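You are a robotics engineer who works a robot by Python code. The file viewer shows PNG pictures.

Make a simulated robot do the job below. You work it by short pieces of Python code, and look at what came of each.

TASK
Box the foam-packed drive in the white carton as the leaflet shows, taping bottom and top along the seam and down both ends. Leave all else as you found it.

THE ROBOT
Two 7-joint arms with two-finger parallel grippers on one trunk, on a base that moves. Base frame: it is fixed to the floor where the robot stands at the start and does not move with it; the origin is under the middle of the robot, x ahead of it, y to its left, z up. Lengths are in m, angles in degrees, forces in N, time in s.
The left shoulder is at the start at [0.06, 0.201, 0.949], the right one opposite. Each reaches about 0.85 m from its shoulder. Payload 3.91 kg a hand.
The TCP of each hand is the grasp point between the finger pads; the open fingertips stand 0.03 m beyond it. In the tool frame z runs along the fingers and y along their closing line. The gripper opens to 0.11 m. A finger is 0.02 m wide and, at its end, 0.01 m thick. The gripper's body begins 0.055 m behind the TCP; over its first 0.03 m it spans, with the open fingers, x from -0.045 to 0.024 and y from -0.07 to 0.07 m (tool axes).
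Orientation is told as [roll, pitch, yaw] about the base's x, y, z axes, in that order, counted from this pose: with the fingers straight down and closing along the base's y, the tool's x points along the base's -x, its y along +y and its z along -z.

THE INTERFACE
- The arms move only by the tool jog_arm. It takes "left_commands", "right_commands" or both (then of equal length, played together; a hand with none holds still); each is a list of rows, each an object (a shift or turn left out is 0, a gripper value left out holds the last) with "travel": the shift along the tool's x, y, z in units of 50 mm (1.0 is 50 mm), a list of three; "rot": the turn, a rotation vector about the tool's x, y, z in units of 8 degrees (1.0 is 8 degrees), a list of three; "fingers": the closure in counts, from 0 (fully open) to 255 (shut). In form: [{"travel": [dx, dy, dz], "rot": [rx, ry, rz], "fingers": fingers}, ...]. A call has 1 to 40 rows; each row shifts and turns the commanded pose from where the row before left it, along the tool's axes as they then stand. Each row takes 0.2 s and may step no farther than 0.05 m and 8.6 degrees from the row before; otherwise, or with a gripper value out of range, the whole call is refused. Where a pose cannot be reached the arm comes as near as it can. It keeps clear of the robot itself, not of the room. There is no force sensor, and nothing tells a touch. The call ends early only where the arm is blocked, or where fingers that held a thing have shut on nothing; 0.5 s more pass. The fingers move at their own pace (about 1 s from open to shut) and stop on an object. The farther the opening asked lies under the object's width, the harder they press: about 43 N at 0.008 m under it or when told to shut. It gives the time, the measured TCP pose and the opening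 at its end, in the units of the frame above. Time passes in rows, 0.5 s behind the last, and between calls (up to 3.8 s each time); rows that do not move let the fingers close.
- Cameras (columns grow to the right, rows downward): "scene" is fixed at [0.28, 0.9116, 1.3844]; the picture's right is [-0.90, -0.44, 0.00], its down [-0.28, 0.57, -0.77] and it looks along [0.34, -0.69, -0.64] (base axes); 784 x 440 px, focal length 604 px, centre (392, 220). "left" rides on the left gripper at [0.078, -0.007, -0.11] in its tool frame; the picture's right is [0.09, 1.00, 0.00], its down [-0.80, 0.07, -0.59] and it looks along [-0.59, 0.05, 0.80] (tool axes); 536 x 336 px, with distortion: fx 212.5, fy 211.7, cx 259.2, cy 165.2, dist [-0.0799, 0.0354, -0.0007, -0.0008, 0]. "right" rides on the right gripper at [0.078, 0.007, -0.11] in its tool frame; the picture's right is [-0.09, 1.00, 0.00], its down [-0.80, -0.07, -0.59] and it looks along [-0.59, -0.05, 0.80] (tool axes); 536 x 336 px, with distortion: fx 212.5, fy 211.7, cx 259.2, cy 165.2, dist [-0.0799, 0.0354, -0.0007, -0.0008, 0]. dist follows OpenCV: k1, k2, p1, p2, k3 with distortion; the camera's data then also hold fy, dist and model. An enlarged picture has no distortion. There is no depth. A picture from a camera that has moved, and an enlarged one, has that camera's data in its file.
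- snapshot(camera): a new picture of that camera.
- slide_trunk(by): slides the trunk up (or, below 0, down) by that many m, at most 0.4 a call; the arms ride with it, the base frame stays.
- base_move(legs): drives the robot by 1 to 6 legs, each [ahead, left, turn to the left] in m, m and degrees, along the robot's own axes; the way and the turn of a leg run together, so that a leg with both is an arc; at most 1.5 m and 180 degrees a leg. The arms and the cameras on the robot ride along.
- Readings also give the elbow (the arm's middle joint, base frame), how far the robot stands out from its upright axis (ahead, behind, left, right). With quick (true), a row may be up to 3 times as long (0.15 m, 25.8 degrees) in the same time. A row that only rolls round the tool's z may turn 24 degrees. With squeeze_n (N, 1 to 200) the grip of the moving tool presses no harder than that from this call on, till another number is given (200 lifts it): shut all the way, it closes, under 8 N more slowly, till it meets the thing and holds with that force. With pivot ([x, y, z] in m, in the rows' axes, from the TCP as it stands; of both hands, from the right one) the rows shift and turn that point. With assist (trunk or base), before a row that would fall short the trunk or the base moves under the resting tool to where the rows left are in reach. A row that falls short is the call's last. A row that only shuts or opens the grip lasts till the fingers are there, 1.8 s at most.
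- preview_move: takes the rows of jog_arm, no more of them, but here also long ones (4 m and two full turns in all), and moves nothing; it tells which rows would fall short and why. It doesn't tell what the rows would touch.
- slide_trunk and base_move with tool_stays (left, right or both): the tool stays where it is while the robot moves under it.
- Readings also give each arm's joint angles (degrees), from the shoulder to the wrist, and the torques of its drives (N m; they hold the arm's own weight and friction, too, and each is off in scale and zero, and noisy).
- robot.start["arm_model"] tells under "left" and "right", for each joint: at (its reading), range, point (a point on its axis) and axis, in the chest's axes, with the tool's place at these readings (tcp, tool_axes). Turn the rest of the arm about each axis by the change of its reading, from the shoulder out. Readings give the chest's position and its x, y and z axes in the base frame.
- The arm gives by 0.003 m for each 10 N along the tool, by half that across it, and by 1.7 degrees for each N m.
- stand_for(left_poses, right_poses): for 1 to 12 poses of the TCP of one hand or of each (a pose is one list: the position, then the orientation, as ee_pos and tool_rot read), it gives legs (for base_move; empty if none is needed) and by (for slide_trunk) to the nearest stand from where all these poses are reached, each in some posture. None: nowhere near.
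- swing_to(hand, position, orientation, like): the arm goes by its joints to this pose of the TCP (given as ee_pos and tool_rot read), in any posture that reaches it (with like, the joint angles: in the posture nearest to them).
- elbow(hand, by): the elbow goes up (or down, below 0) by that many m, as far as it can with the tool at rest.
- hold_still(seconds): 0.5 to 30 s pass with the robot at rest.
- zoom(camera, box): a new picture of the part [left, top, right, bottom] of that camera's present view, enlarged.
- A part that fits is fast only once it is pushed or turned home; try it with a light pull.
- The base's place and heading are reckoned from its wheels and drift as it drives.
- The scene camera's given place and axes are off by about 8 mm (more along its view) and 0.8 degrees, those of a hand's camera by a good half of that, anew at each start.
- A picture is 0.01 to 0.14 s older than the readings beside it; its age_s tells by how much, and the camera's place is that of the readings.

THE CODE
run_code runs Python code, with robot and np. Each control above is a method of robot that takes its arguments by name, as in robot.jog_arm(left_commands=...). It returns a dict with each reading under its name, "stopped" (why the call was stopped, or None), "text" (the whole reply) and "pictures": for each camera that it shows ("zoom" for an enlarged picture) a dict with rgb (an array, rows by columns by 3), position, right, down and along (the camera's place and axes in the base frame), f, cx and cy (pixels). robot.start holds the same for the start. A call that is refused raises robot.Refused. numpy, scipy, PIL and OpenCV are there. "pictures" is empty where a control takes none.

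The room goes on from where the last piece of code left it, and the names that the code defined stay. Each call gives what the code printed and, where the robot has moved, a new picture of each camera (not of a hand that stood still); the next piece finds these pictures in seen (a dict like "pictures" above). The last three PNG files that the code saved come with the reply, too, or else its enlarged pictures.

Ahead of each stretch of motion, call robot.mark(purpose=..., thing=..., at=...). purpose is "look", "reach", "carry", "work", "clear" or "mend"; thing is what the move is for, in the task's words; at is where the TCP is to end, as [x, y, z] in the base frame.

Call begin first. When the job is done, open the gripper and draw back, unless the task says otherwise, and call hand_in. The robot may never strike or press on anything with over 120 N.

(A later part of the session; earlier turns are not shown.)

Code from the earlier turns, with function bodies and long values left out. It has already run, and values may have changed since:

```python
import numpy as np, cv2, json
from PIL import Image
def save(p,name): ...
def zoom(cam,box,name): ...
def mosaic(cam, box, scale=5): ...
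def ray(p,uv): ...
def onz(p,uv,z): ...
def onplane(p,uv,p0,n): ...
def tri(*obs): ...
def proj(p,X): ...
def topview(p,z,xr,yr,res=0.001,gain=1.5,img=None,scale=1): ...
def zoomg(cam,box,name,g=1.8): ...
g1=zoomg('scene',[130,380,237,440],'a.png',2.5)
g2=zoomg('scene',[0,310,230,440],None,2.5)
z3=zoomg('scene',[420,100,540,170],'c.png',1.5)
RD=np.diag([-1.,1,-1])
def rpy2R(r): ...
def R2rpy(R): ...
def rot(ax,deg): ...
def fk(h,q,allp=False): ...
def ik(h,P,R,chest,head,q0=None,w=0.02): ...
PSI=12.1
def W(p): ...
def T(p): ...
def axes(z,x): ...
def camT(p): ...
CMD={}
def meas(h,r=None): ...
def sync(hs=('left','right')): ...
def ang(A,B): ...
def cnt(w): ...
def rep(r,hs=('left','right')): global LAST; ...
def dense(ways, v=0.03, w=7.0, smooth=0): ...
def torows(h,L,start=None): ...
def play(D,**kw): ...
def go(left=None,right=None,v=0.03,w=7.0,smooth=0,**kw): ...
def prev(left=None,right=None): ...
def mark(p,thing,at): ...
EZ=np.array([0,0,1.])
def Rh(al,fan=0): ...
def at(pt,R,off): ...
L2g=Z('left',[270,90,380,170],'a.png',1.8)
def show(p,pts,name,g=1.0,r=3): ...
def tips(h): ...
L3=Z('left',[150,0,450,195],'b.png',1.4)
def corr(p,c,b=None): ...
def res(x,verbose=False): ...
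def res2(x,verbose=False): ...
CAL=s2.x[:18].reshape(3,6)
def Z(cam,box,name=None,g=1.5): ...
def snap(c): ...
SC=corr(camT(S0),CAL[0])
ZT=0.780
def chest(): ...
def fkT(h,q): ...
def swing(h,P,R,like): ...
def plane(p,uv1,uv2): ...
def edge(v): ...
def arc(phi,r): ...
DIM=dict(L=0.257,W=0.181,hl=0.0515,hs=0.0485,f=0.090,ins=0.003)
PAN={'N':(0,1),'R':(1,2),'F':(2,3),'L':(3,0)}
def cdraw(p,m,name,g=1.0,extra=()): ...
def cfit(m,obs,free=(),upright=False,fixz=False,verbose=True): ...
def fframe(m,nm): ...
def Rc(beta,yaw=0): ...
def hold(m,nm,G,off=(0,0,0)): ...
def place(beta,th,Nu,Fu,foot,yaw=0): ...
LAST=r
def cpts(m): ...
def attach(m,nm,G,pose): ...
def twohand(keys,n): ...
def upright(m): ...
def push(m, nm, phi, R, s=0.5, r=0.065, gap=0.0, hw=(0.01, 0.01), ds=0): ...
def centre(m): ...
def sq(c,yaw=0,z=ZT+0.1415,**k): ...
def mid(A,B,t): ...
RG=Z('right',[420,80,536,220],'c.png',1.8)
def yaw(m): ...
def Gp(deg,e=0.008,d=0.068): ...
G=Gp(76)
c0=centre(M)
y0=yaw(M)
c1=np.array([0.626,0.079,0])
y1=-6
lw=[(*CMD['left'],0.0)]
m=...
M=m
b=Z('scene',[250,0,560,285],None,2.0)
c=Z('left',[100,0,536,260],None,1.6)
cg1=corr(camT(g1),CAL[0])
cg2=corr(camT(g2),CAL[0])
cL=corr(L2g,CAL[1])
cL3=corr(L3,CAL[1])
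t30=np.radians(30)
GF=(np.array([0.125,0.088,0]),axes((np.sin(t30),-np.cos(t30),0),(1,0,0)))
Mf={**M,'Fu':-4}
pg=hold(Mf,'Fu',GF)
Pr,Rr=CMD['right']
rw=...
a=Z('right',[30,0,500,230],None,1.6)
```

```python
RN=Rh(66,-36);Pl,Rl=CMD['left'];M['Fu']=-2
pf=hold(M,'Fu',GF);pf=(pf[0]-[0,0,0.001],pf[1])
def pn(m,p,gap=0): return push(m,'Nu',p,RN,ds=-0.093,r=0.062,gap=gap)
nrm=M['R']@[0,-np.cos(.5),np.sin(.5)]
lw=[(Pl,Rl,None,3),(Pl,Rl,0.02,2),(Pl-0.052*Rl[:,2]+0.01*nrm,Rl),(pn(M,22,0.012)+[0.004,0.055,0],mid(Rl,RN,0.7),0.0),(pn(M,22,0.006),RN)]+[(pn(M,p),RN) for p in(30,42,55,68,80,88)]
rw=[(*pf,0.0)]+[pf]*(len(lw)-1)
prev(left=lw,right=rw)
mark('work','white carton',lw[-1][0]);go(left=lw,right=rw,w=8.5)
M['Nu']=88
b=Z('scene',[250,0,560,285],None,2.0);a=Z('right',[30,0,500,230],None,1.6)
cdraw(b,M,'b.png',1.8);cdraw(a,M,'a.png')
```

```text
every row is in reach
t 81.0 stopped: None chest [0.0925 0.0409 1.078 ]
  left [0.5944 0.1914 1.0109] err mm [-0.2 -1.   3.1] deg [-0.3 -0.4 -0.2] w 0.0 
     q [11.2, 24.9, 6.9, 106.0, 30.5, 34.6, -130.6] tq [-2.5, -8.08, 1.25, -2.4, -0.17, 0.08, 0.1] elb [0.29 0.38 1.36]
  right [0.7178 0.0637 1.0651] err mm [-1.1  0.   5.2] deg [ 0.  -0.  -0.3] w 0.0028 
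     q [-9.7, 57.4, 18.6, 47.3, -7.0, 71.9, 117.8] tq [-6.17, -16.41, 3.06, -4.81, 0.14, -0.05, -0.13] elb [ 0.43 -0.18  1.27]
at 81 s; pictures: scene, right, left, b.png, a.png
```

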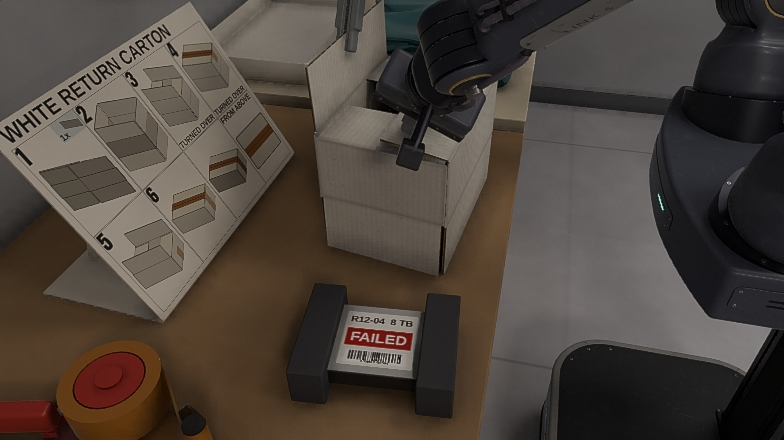

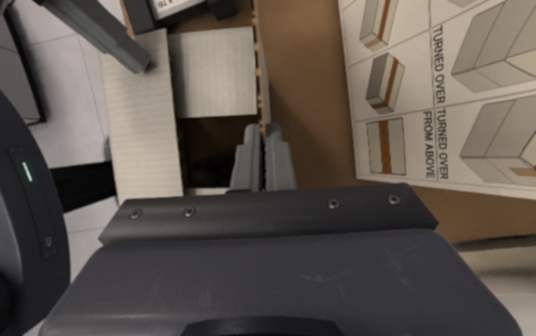

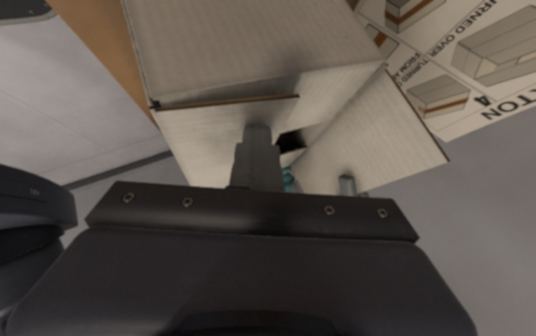

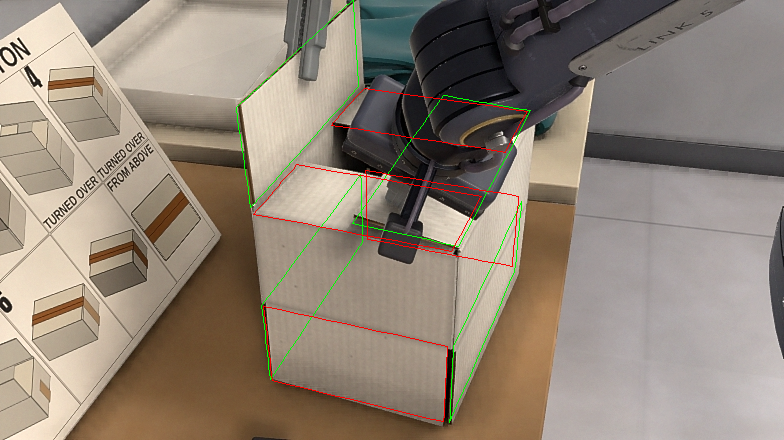

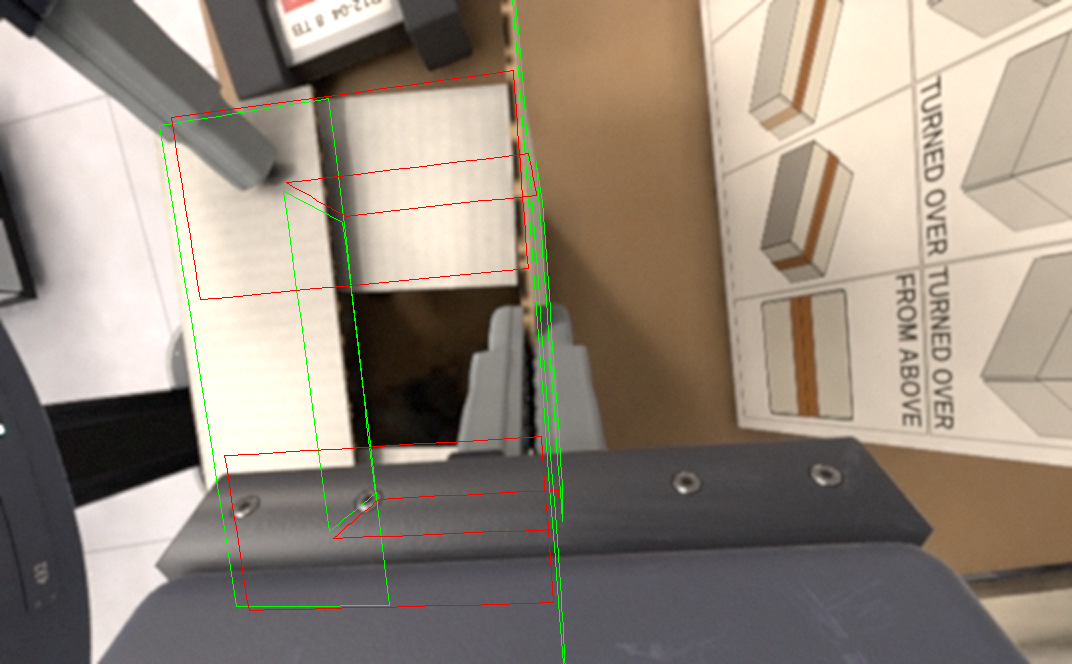

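```python
c0=centre(M);y0=yaw(M);c1=np.array([0.652,0.08,0]);y1=-52
lw=[];rw=[]
for k in range(1,13):
    t=k/12;t=0.4*t+0.6*(3*t*t-2*t**3);m=sq(c0+(c1-c0)*t,y0+(y1-y0)*t,Nu=83,Lu=90,Ru=90,Fu=-2)
    lw.append((pn(m,83),RN));p_,r_=hold(m,'Fu',GF);rw.append((p_+[0,0,0.001],r_))
prev(left=lw,right=rw)
mark('carry','white carton',rw[-1][0]);go(left=lw,right=rw);M=m
b=Z('scene',[200,0,560,300],None,2.0);a=Z('right',[30,0,500,230],None,1.6)
cdraw(b,M,'b.png',1.8);cdraw(a,M,'a.png')
```

```text
every row is in reach
t 83.7 stopped: None chest [0.0929 0.0407 1.0782]
  left [0.6973 0.1772 1.0151] err mm [-0.3 -0.5  2.8] deg [-0.2 -0.2 -0.3] w 0.0 
     q [3.9, 38.9, 2.0, 82.2, 26.1, 42.8, -121.5] tq [-4.71, -11.9, 1.67, -4.18, 0.2, -0.25, 0.13] elb [0.36 0.35 1.32]
  right [0.7056 0.0022 1.0646] err mm [ 0.1 -0.3  2.7] deg [ 0.  -0.   0.3] w 0.0028 
     q [-15.8, 39.6, 2.0, 76.7, -10.2, 42.4, 161.9] tq [-7.03, -15.69, 3.82, -7.17, 0.3, -1.09, -0.03] elb [ 0.36 -0.19  1.34]
at 84 s; pictures: scene, right, left, b.png, a.png
```

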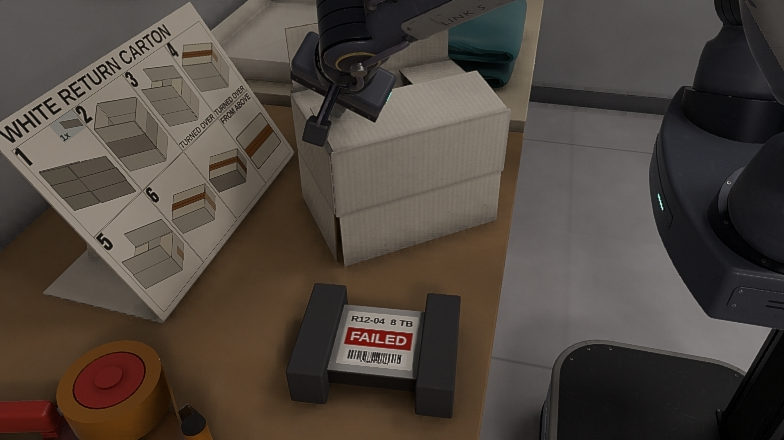

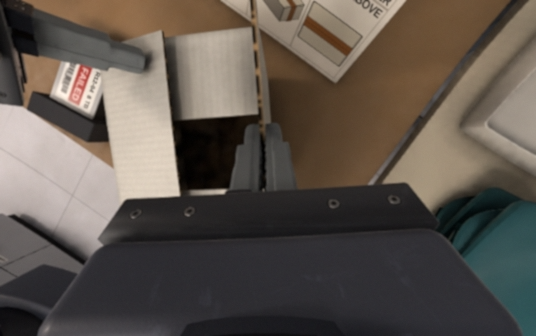

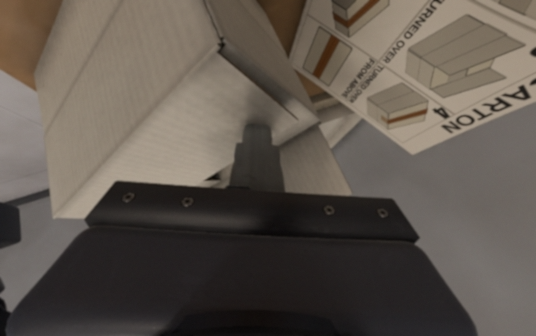

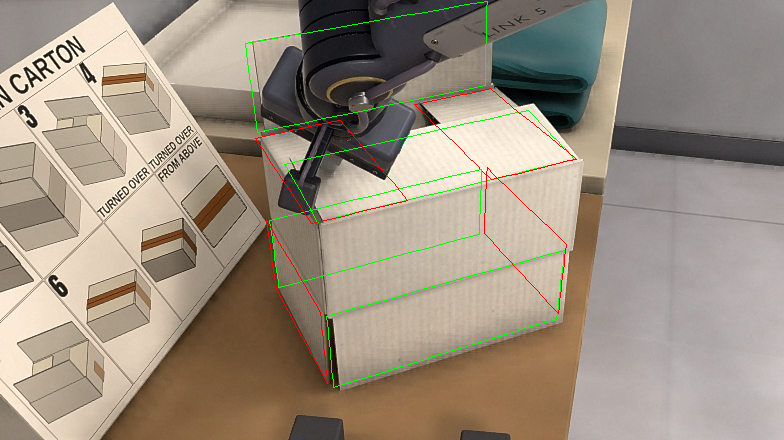

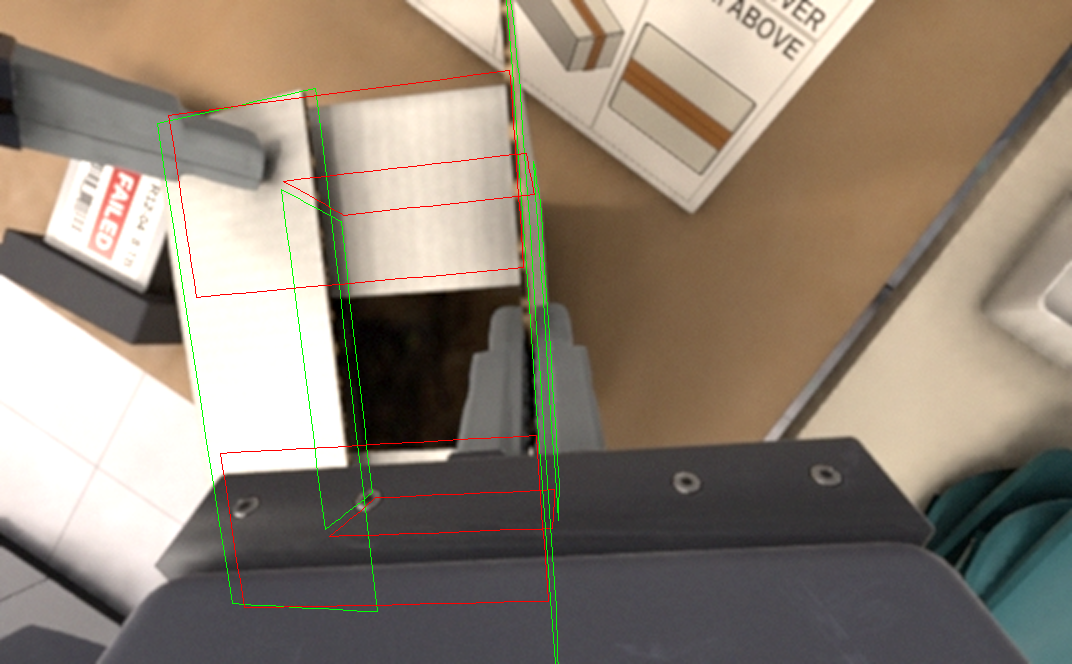

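```python
M=cfit(M,[(b,dict(Nd0t=(340,389),Nd1t=(563,323),Nu1t=(534,104),Nu1h=(582,160),Nu0h=(325,222),Fu3t=(253,45))),(a,dict(Lu3t=(517,286),Nu0t=(302,90)))],['Nu','Fu'],upright=True,fixz=True);print(centre(M),yaw(M))
def boxpts(lo,hi,st=0.005):
    g=[np.linspace(l,h,max(2,int(np.ceil((h-l)/st))+1)) for l,h in zip(lo,hi)];X=np.stack(np.meshgrid(*g),-1).reshape(-1,3)
    return X[np.any(np.isclose(X,lo)|np.isclose(X,hi),1)]
def cylpts(r,z0,z1,st=0.008):
    a=np.linspace(0,2*np.pi,int(2*np.pi*r/st)+4);zz=np.linspace(z0,z1,int(abs(z1-z0)/st)+2);A,Zz=np.meshgrid(a,zz);return np.stack([r*np.cos(A),r*np.sin(A),Zz],-1).reshape(-1,3)
def handpts(P,R,w,h):
    yy=max(0.063,w/2+0.017);cy=0.007 if h=='right' else -0.007
    D={'tip+':boxpts((-.01,w/2,.012),(.01,w/2+.01,.03)),'tip-':boxpts((-.01,-w/2-.01,.012),(.01,-w/2,.03)),'sh+':boxpts((-.01,w/2,-.055),(.01,w/2+.018,.012)),'sh-':boxpts((-.01,-w/2-.018,-.055),(.01,-w/2,.012)),
       'rail':boxpts((-.024,-yy,-.115),(.024,yy,-.055)),'box':boxpts((-.046,-.04,-.115),(-.024,.04,-.075)),'cam':boxpts((.068,cy-.015,-.135),(.102,cy+.015,-.1)),'wrist':cylpts(.042,-.25,-.115)}
    return {k:P+x@R.T for k,x in D.items()}
def flapdist(m,nm,X):
    o,Rf=fframe(m,nm);Y=(X-o)@Rf;Ln=DIM['L'] if nm[0] in'NF' else DIM['W']
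    return np.linalg.norm(Y-np.clip(Y,[0,0,0],[Ln,.09,0]),axis=1).min()
from scipy.spatial import cKDTree
def mind(A,B): return cKDTree(np.vstack(list(A.values()))).query(np.vstack(list(B.values())))[0].min()
def pushf(m,nm,phi,R,w,sgn,ds,r,gap=0):
    # one finger (sgn*y) of an open hand on the flap's outer face; tip centre at radius r
    i,j=PAN[nm[0]];o=cpts(m);A,B=o[f'{nm}{i}c'],o[f'{nm}{j}c'];e=(B-A)/np.linalg.norm(B-A);inn=np.cross(EZ,e)
    a=np.radians(phi);d=np.cos(a)*EZ+np.sin(a)*inn;n=np.sin(a)*EZ-np.cos(a)*inn
    cn=min((R@np.array([sx*.01,sy*.005,0]))@n for sx in(-1,1) for sy in(-1,1))
    return (A+B)/2+ds*e+r*d+(0.0014+gap-cn)*n-R@np.array([0,sgn*(w/2+.005),.03])
RH=Rh(90,45);WH=0.09
Plp=pn(M,90,-0.003);HL=handpts(Plp,RN,0,'left')
for p in(-8,10,30,50,70,90):
    P=pushf(M,'Fu',p,RH,WH,1,0.095,0.064);H=handpts(P,RH,WH,'right');m={**M,'Fu':p,'Nu':90}
    print(p,P,{k:round(flapdist(m,'Fu',x)*1000) for k,x in H.items()},'N',round(flapdist(m,'Nu',H['tip-'])*1000),'left',round(mind(H,HL)*1000))
```

```text
res mm [-1.5 -1.5 -0.5 -2.6  2.6  0.7 -0.2  0.5 -1.4  0.1  0.4 -0.3 -0.1 -2.6 -1.4  1.9]
{'P': array([0.6945, 0.2303, 0.9215]), 'R': array([[-0.7948,  0.6069, -0.    ],
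       [-0.6069, -0.7948,  0.    ],
       [ 0.    ,  0.    ,  1.    ]]), 'th': 90, 'Nu': np.float64(78.2841), 'Lu': 90, 'Ru': 90, 'Fu': np.float64(0.9528)}
[0.6451 0.08   0.973 ] -52.63396282687417
-8 [0.7377 0.0285 1.0561] {'tip+': 1, 'tip-': 31, 'sh+': 10, 'sh-': 14, 'rail': 16, 'box': 38, 'cam': 113, 'wrist': 77} N 77 left 109
10 [0.7242 0.0462 1.0588] {'tip+': 1, 'tip-': 32, 'sh+': 14, 'sh-': 11, 'rail': 20, 'box': 45, 'cam': 117, 'wrist': 83} N 65 left 98
30 [0.7092 0.0659 1.0523] {'tip+': 1, 'tip-': 28, 'sh+': 17, 'sh-': 10, 'rail': 25, 'box': 51, 'cam': 121, 'wrist': 90} N 51 left 82
50 [0.698  0.0805 1.0393] {'tip+': 1, 'tip-': 20, 'sh+': 18, 'sh-': 10, 'rail': 34, 'box': 57, 'cam': 129, 'wrist': 99} N 38 left 65
70 [0.6907 0.09   1.0228] {'tip+': 1, 'tip-': 15, 'sh+': 17, 'sh-': 14, 'rail': 45, 'box': 57, 'cam': 140, 'wrist': 99} N 22 left 46
90 [0.6869 0.0951 1.0027] {'tip+': 1, 'tip-': 21, 'sh+': 14, 'sh-': 21, 'rail': 52, 'box': 50, 'cam': 148, 'wrist': 82} N 1 left 36
at 84 s; pictures: none, as the robot has not moved
```

```python
Pr,Rr=CMD['right'];nF=M['R'][:,1];tS=-M['R'][:,0]
rw=[(Pr+0.003*nF,Rr,WH,4),(pushf(M,'Fu',-9,RH,WH,1,0.09,0.064,0.008),RH)]+[(pushf(M,'Fu',p,RH,WH,1,0.095,0.064)-[0,0,0.002+0.004*max(p,0)/90],RH) for p in(-2,10,22,35,48,61,73,83,90)]
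D=dense({'right':rw[:2]});print([round(min(flapdist({**M,'Fu':-9},'Fu',x) for x in handpts(p,r,WH,'right').values())*1000) for p,r,_ in D['right']])
Plp=CMD['left'][0]+[0,0,-0.012]
lw=[(Plp,RN)]*len(rw)
prev(left=lw,right=rw)
mark('work','white carton',rw[-1][0]);go(left=lw,right=rw)
M.update(Nu=90,Fu=90)
b=Z('scene',[200,0,560,300],None,2.0);a=Z('right',[30,0,500,230],None,1.6);c=Z('left',[30,0,500,230],None,1.6)
cdraw(b,M,'b.png',1.8);cdraw(a,M,'a.png');cdraw(c,M,'c.png')
```

```text
[36, 36, 36, 36, 33, 31, 29, 26, 24, 20, 14, 7]
every row is in reach
t 88.3 stopped: None chest [0.0924 0.0407 1.0784]
  left [0.6975 0.1788 1.0028] err mm [-0.1  1.1  2.5] deg [ 0.1 -0.2 -0.1] w 0.0 
     q [4.7, 39.8, 2.4, 82.7, 26.3, 41.4, -122.6] tq [-5.72, -11.12, 2.9, -4.23, 0.49, -0.29, 0.09] elb [0.36 0.34 1.32]
  right [0.6879 0.0958 1.0027] err mm [1.  0.8 6. ] deg [-0.1 -1.1 -0.4] w 0.0905 
     q [1.3, 59.0, 29.4, 65.4, -1.3, 51.7, 103.8] tq [-7.3, -12.75, 5.18, -1.73, 0.5, 0.65, 0.07] elb [ 0.44 -0.23  1.24]
at 88 s; pictures: scene, right, left, b.png, a.png, c.png
```

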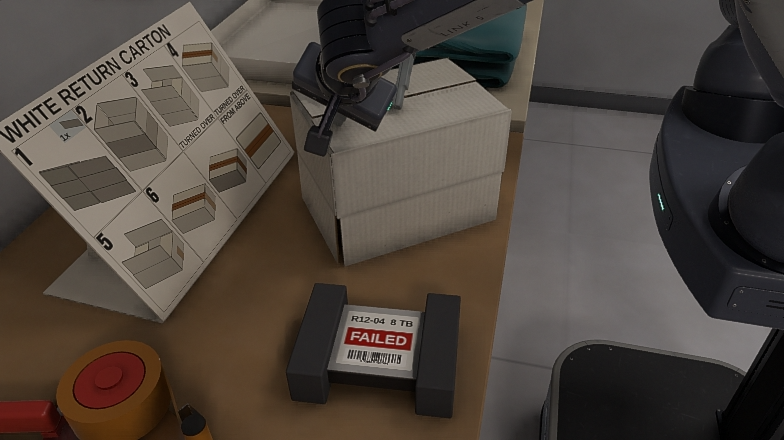

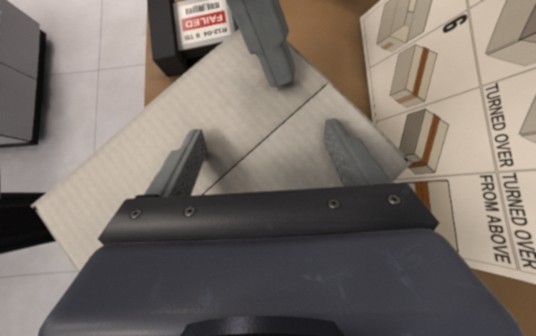

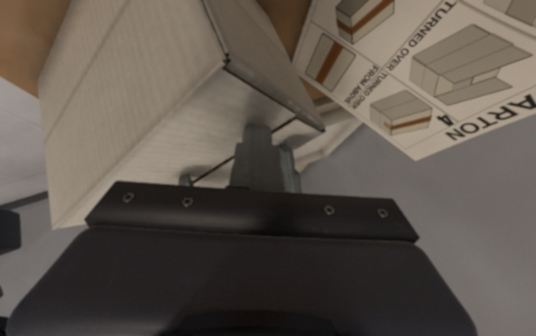

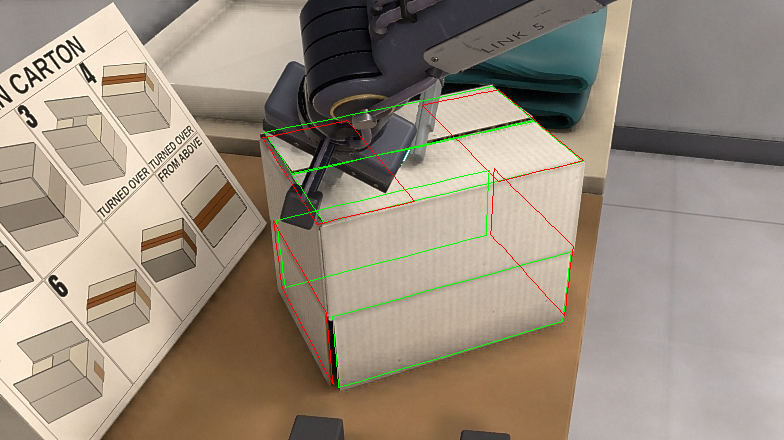

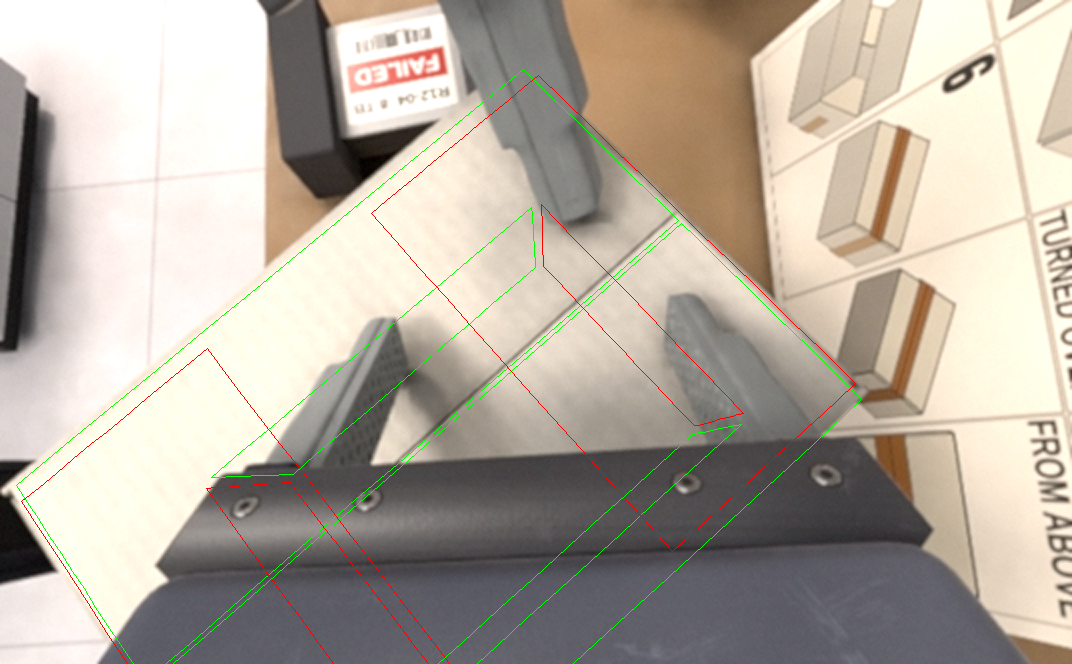

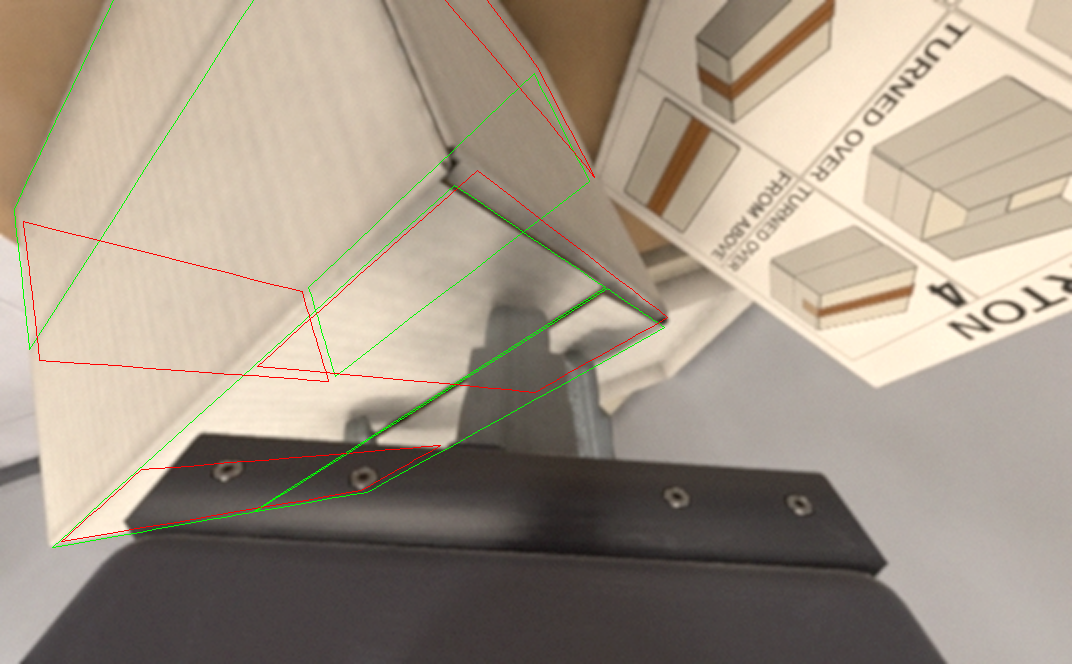

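```python
GUN=dict(h=0.183,b=0.0267,z=0.011)   # TCP relative to roller centre; roller mid-plane along tool z
def gunR(m,chi):
    t=-m['R'][:,0];n=m['R'][:,1];c=np.radians(chi);hd=np.cos(c)*EZ-np.sin(c)*t;return axes(n,-hd)
def seam(m,s,z,lat=0): c=centre(m);return np.r_[c[:2],z]-s*m['R'][:,0]+lat*m['R'][:,1]
def roller_t(): return np.array([GUN['h'],GUN['b'],GUN['z']])
def gunpose(m,s,z,chi,lat=0):
    R=gunR(m,chi);return seam(m,s,z,lat)-R@roller_t(),R
print(gunR(M,0)[:,1],tS)
def gunpts(P,R):
    o=roller_t();f=lambda h,b:o+[-h,-b,0]
    D={'roller':cylpts(.0125,-.026,.026,.004)+o,'roll':cylpts(.053,-.03,.029)+f(.105,.056),'handle':boxpts((-.291,-.037,-.017),(-.167,-.017,.017))+o,'blade':np.array([f(.0097,.0247)+[0,0,z] for z in(-.026,0,.026)])}
    return {k:P+x@R.T for k,x in D.items()}
def segd(X,A,B):
    t=np.clip((X-A)@(B-A)/((B-A)@(B-A)),0,1);return np.linalg.norm(X-A-t[:,None]*(B-A),axis=1).min()
HL_=0.134;ZTOP=0.976
keyp=[gunpose(M,-HL_-.0125,ZTOP-.06,0),gunpose(M,-HL_,ZTOP+.0125,0),gunpose(M,-0.07,ZTOP+.0125,0),gunpose(M,HL_,ZTOP+.0125,-50),gunpose(M,HL_+.0125,ZTOP-.07,-55)]
for bu,bv,hd,dz in[(0.16,0.06,0,.13),(0.14,0.06,0,.13),(0.14,0.1,-10,.13),(0.16,0.02,0,.13),(0.12,0.1,-15,.13)]:
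    ch=np.array([bu,bv,0.9486+dz]);print(bu,bv,hd,dz)
    qr,e,er=ik('right',*CMD['right'],ch,hd,LAST['right_joint angles']);wr=CMD['right'][0]-0.205*RH[:,2];print('  R',qr,er)
    q=[10,40,0,100,40,40,-130]
    for P,R in keyp[::-1]:
        q,e,el=ik('left',P,R,ch,hd,q);X=np.vstack(list(gunpts(P,R).values()));print('  ',q,e,el,round(segd(X,er,wr),3))
H=handpts(*CMD['right'],WH,'right');print([round(mind(gunpts(*k),H),3) for k in keyp[:3]])
GP=np.array([0.930,0.566,0.82]);GRot=rot(EZ,14.5)@RD
for bu,bv,hd in[(0.24,0.22,-15),(0.22,0.22,-15),(0.25,0.25,-8)]:
    ch=np.array([bu,bv,1.078]);print(ik('left',GP,GRot,ch,hd,[10,60,0,40,0,70,0]),ik('right',*CMD['right'],ch,hd,LAST['right_joint angles']))
print(onplane(SC,(655,190),(0,0.04,0),(0,1,0)),onplane(SC,(655,228),(0,0.04,0),(0,1,0)),onplane(SC,(683,305),(0,0.24,0),(0,1,0)))
```

```text
[ 0.7948  0.6069 -0.    ] [ 0.7948  0.6069 -0.    ]
0.16 0.06 0 0.13
  R [  6.  50.  30.  85.   2.  43. 102.] [ 0.4782 -0.2422  1.2714]
   [ 27.  58.  17.  66.  75.  56. -76.] 0.0 [0.4756 0.4439 1.201 ] 0.246
   [ 25.  46.  19.  73.  75.  52. -74.] 0.0 [0.4401 0.4367 1.2646] 0.201
   [ -28.   13.   -5.  136.  142.   48. -172.] 0.0 [0.2849 0.3396 1.4011] 0.106
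   [ -75.   16.  -41.  141.  158.   52. -172.] 0.0 [0.2429 0.2859 1.4153] 0.12
   [ -76.   41.  -45.  145.  162.   78. -164.] 0.0 [0.2727 0.148  1.3934] 0.122
0.14 0.06 0 0.13
  R [  5.  53.  30.  79.   1.  46. 102.] [ 0.4671 -0.2357  1.2622]
   [ 25.  61.  17.  60.  73.  56. -72.] 0.0 [0.4671 0.4356 1.1879] 0.246
   [ 23.  49.  19.  67.  73.  52. -71.] 0.0 [0.4339 0.4311 1.2526] 0.201
   [ -19.   15.    3.  132.  140.   47. -172.] 0.0 [0.282  0.3446 1.3958] 0.104
   [ -64.   17.  -32.  138.  155.   51. -172.] 0.0 [0.2415 0.2881 1.4133] 0.115
   [ -68.   39.  -40.  142.  159.   76. -167.] 0.0 [0.2774 0.1666 1.3943] 0.117
0.14 0.1 -10 0.13
  R [ -1.  59.  31.  71.  -1.  53. 100.] [ 0.4402 -0.2121  1.2427]
   [ 35.  53.  17.  73.  81.  54. -81.] 0.0 [0.4884 0.4608 1.2168] 0.246
   [ 33.  41.  20.  79.  81.  50. -79.] 0.0 [0.4498 0.4526 1.2789] 0.201
   [ -52.   14.  -34.  136.  150.   50. -172.] 0.0 [0.2899 0.3312 1.4094] 0.097
   [ -89.   23.  -59.  140.  164.   53. -168.] 0.0 [0.2318 0.2699 1.4167] 0.099
   [ -88.   54.  -66.  144.  164.   78. -145.] 0.0062 [0.2092 0.0989 1.3589] 0.102
0.16 0.02 0 0.13
  R [  1.  53.  29.  82.   2.  41. 105.] [ 0.4888 -0.2545  1.2692]
   [ 29.  59.  16.  62.  72.  60. -72.] 0.0 [0.4711 0.4138 1.195 ] 0.246
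   [ 28.  46.  18.  69.  72.  57. -70.] 0.0 [0.4359 0.4074 1.259 ] 0.201
   [   1.    9.   17.  137.  131.   46. -168.] 0.0 [0.2698 0.3359 1.3927] 0.107
   [ -66.    8.  -39.  144.  148.   50. -172.] 0.0 [0.2386 0.2931 1.4087] 0.124
   [ -65.   34.  -44.  149.  152.   80. -169.] 0.0 [0.2985 0.155  1.4011] 0.128
0.12 0.1 -15 0.13
  R [ -8.  67.  30.  58.  -2.  60. 100.] [ 0.4207 -0.193   1.2196]
   [ 40.  52.  16.  71.  81.  56. -80.] 0.0 [0.4866 0.4487 1.2165] 0.246
   [ 38.  40.  19.  77.  81.  52. -78.] 0.0 [0.448  0.4409 1.2788] 0.201
   [ -48.   11.  -36.  136.  147.   50. -172.] 0.0 [0.2886 0.3334 1.4073] 0.087
   [ -83.   19.  -59.  141.  163.   52. -172.] 0.0 [0.2438 0.2842 1.4168] 0.083
   [ -80.   49.  -63.  144.  164.   79. -152.] 0.0037 [0.2312 0.112  1.3734] 0.088
[np.float64(0.091), np.float64(0.078), np.float64(0.021)]
(array([ 27.,  65., -12.,  42.,  -7.,  63.,   1.]), 0.0, array([0.6593, 0.5005, 1.1655])) (array([14., 47., 36., 92.,  0., 53., 90.]), 0.0, array([ 0.4391, -0.1842,  1.2756]))
(array([ 28.,  70., -11.,  31.,  -7.,  69.,   1.]), 0.0, array([0.6469, 0.4974, 1.1368])) (array([12., 49., 35., 87., -0., 55., 90.]), 0.0, array([ 0.4321, -0.1788,  1.2675]))
(array([ 16.,  69., -12.,  41.,  -8.,  64.,   6.]), 0.0, array([0.6534, 0.5227, 1.1626])) (array([27., 38., 36., 99.,  4., 53., 84.]), 0.0, array([ 0.4397, -0.1639,  1.2942]))
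[0.2659 0.04   0.8478] [0.2487 0.04   0.778 ] [0.2405 0.24   0.8173]
at 88 s; pictures: none, as the robot has not moved
```

```python
def drive(u,v,hd,**kw):
    global LAST
    x,y,h=LAST['robot x, y, heading'];p=T([x,y,0]);h-=PSI;dt=hd-h
    d=rot(EZ,-(h+dt/2))@(np.array([u,v,0])-p)
    if abs(dt)>1e-3: d*=np.radians(dt/2)/np.sin(np.radians(dt/2))
    old={k:meas(k) for k in CMD}
    r=robot.base_move(legs=[[float(d[0]),float(d[1]),float(dt)]],**kw);LAST=r
    ts=kw.get('tool_stays');sync([k for k in CMD if ts not in(k,'both')]);rep(r)
    x,y,h=r['robot x, y, heading'];print('base',T([x,y,0]),h-PSI)
pre=np.array([0.895,0.56,0.95]);Pq=np.array([0.092,0.04,0])+rot(EZ,15.3)@(pre-[0.232,0.235,0]);Rq=rot(EZ,15.3)@GRot
lw=[(CMD['left'][0]+[-0.01,0.05,0.04],RN,0.06),(Pq,Rq)];prev(left=lw)
mark('reach','tape gun',pre);go(left=lw,smooth=2,w=8.3,v=0.04)
drive(0.232,0.235,-15,tool_stays='right')
```

```text
every row is in reach
t 92.6 stopped: None chest [0.0929 0.0409 1.0784]
  left [0.6468 0.5284 0.9499] err mm [ 1.1 -0.1 -0.1] deg [-0.1  0.2  0.1] w 0.0601 
     q [5.7, 53.5, -48.3, 54.9, 21.9, 71.0, -10.6] tq [-5.63, -15.49, -2.08, -5.25, 0.02, 0.01, 0.1] elb [0.42 0.33 1.26]
t 97.9 stopped: None chest [0.2356 0.2337 1.0776]
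  left [0.899  0.556  0.9508] err mm [0. 0. 0.] deg [0. 0. 0.] w 0.0601 
     q [5.6, 53.4, -48.3, 55.0, 21.9, 70.9, -10.8] tq [-5.74, -15.78, -2.21, -5.47, -0.01, 0.05, 0.12] elb [0.63 0.43 1.26]
  right [0.6846 0.0934 1.0017] err mm [-2.3 -1.7  5. ] deg [ 0.4 -0.6 -0.4] w 0.0904 
     q [16.1, 45.7, 36.6, 91.6, 0.6, 54.0, 88.8] tq [-4.84, -11.59, 3.34, -2.8, -0.36, -0.07, -0.01] elb [ 0.42 -0.18  1.28]
base [0.2332 0.2334 0.    ] -15.5
at 98 s; pictures: scene, left
```

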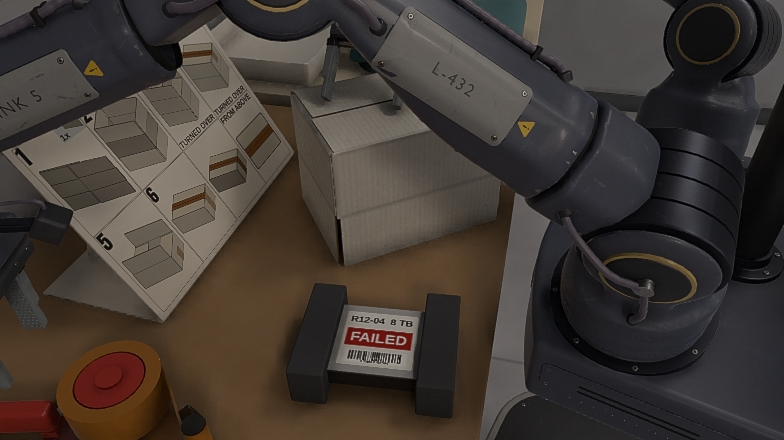

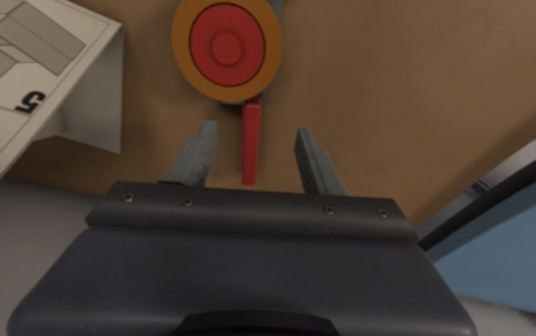

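```python
c=Z('left',[100,0,400,195],'c.png',1.7)
Image.fromarray(np.hstack([topview(c,z,(0.78,1.06),(0.44,0.66),0.0004,gain=1) for z in(0.826,0.836)])).save('a.png')
b=Z('scene',[0,200,260,440],None,2.2);show(b,tips('left'),'b.png',2.2)
```

```text
at 98 s; pictures: c.png, a.png, b.png
```

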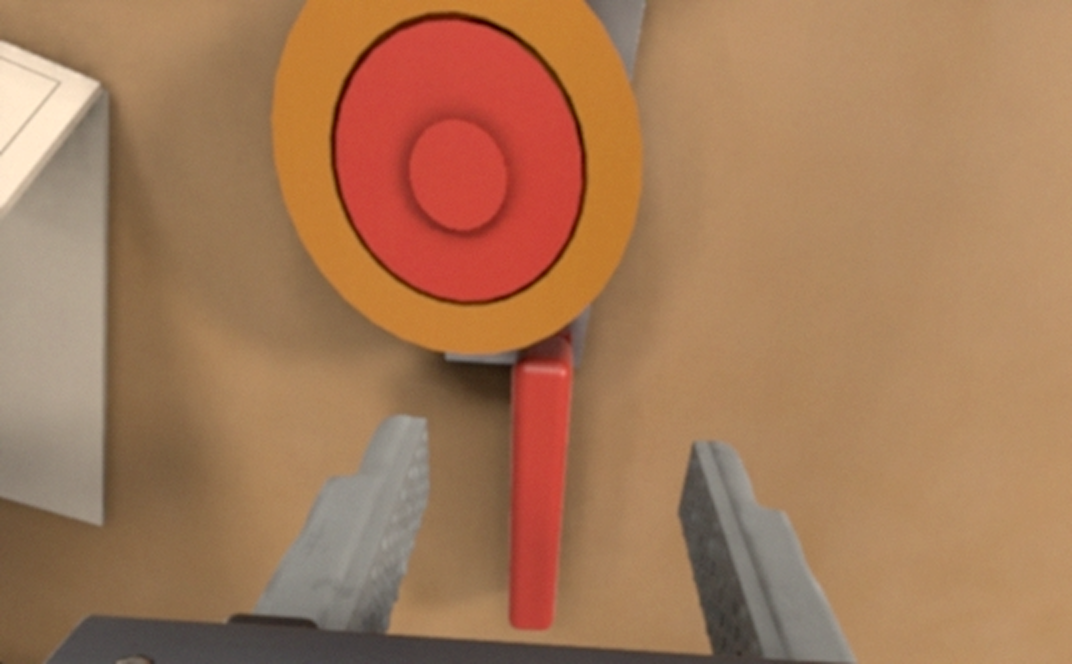

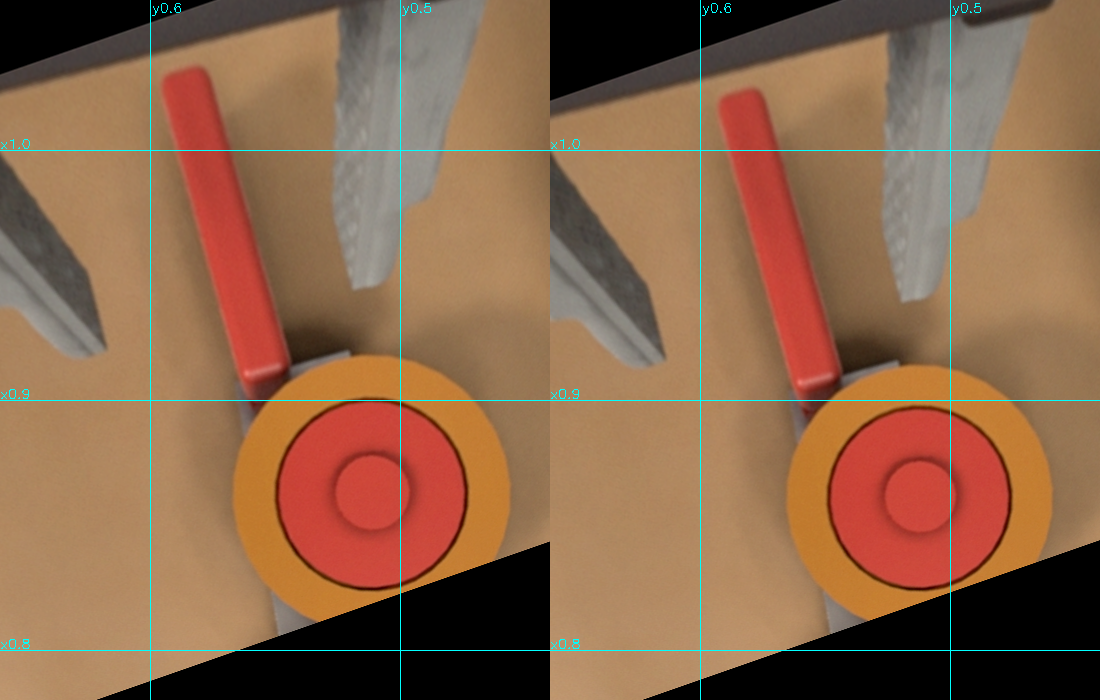

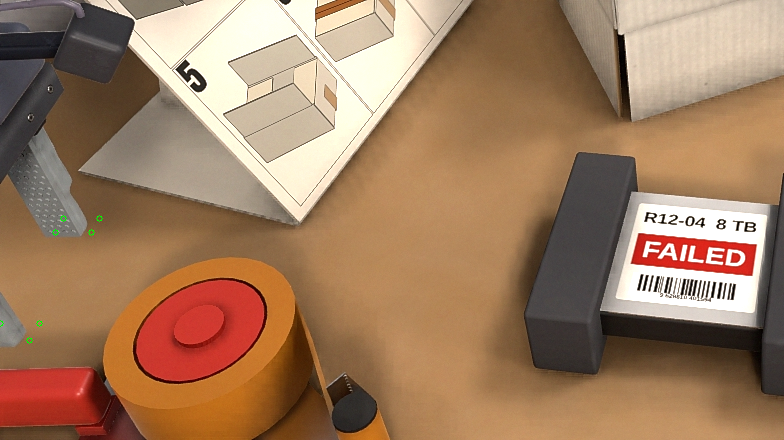

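```python
GP=np.array([0.9265,0.5585,0.8195]);GRot=rot(EZ,15.1)@RD;GUN.update(h=0.180,b=0.029)
base_gun=LAST['robot x, y, heading'];c_gun=c
lw=[(GP+[-0.002,0,0.05],GRot,0.045),(GP,GRot,None,3),(GP,GRot,0.0),(GP,GRot),(GP+[-0.003,0,0.02],GRot,None,2),(GP+[-0.04,0,0.12],GRot)]
prev(left=lw)
mark('reach','tape gun',GP);go(left=lw[:4]);grab=meas('left')
mark('carry','tape gun',lw[-1][0]);go(left=lw[4:])
def gshow(p,name,g=1.8,m=None):
    X=gunpts(*meas('left'));im=np.clip(np.asarray(p['rgb'])*g,0,255).astype(np.uint8).copy();P,R=meas('left');o=roller_t()
    a=np.linspace(0,2*np.pi,40)
    for (h,b_,r),zs in(((0,0,.0125),(-.026,.026)),((.105,.057,.053),(-.027,))):
        for z in zs:
            Y=P+(o+np.stack([-h+r*np.cos(a),-b_+r*np.sin(a),z+0*a],1))@R.T
            if ((Y-p['position'])@p['along']).min()>0.02: cv2.polylines(im,[proj(p,Y).round().astype(np.int32)],False,(0,255,0),1)
    Image.fromarray(im).save(name)
b=Z('scene',[0,200,300,440],None,2.2);gshow(b,'b.png',2.2)
```

```text
every row is in reach
t 101.0 stopped: None chest [0.2355 0.2333 1.0776]
  left [0.9248 0.5585 0.8201] err mm [-1.7 -0.   0.6] deg [-0.2  0.4  0.2] w 0.0218 
     q [15.1, 68.9, -42.9, 44.6, 24.8, 63.8, -8.5] tq [-5.65, -17.88, -2.16, -5.59, -0.09, -0.36, 0.07] elb [0.67 0.45 1.17]
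t 102.8 stopped: None chest [0.2356 0.2335 1.0778]
  left [0.8875 0.5603 0.9403] err mm [1.  1.8 0.8] deg [-0.1  0.1  0.1] w 0.0218 
     q [5.2, 52.4, -48.1, 59.4, 21.6, 67.8, -11.1] tq [-5.59, -16.55, -2.51, -6.3, 0.08, 0.34, 0.14] elb [0.63 0.43 1.27]
at 103 s; pictures: scene, right, left, b.png
```

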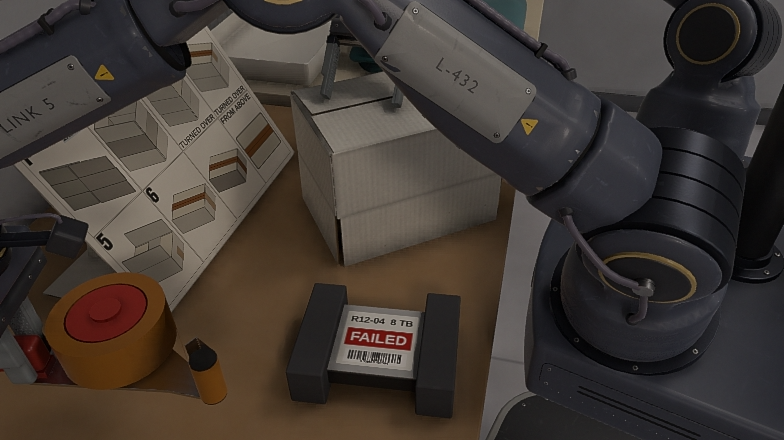

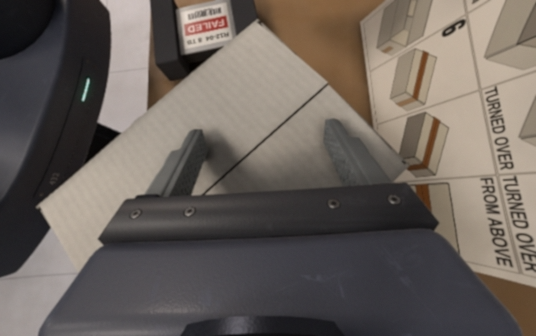

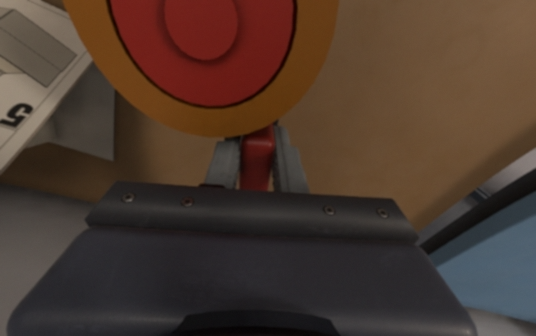

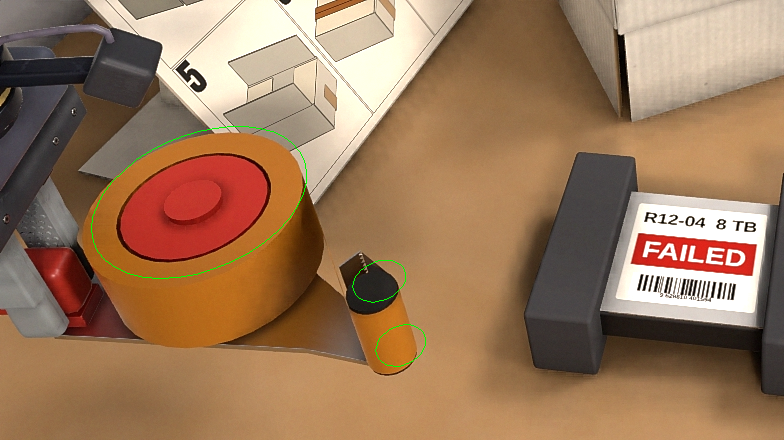

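```python
gref=Z('left',[100,0,400,195],None,1.7)
mark('carry','tape gun',(0.72,0.54,0.94))
drive(0.145,0.05,0,tool_stays='right')
b=Z('scene',[240,30,560,290],'b.png',2.0);a=Z('right',[30,0,500,260],'a.png',1.4)
c=Z('scene',[300,40,430,120],None,2.0);show(c,tips('right'),'c.png',2)
```

```text
t 107.3 stopped: None chest [0.15   0.0546 1.0784]
  left [0.6876 0.5476 0.9394] err mm [0. 0. 0.] deg [0. 0. 0.] w 0.0218 
     q [5.2, 52.4, -48.0, 59.4, 21.7, 67.7, -11.1] tq [-6.15, -16.91, -2.8, -6.59, -0.01, 0.43, 0.14] elb [0.47 0.36 1.27]
  right [0.6876 0.1038 1.0049] err mm [0.7 8.7 8.2] deg [ 0.7 -0.8 -0.1] w 0.0904 
     q [5.1, 50.6, 30.3, 82.6, 2.4, 43.6, 102.1] tq [-5.71, -12.63, 3.67, -2.84, -0.1, -0.16, -0.05] elb [ 0.47 -0.24  1.27]
base [0.1484 0.0567 0.    ] 0.5999999999999996
at 107 s; pictures: scene, right, left, b.png, a.png, c.png
```

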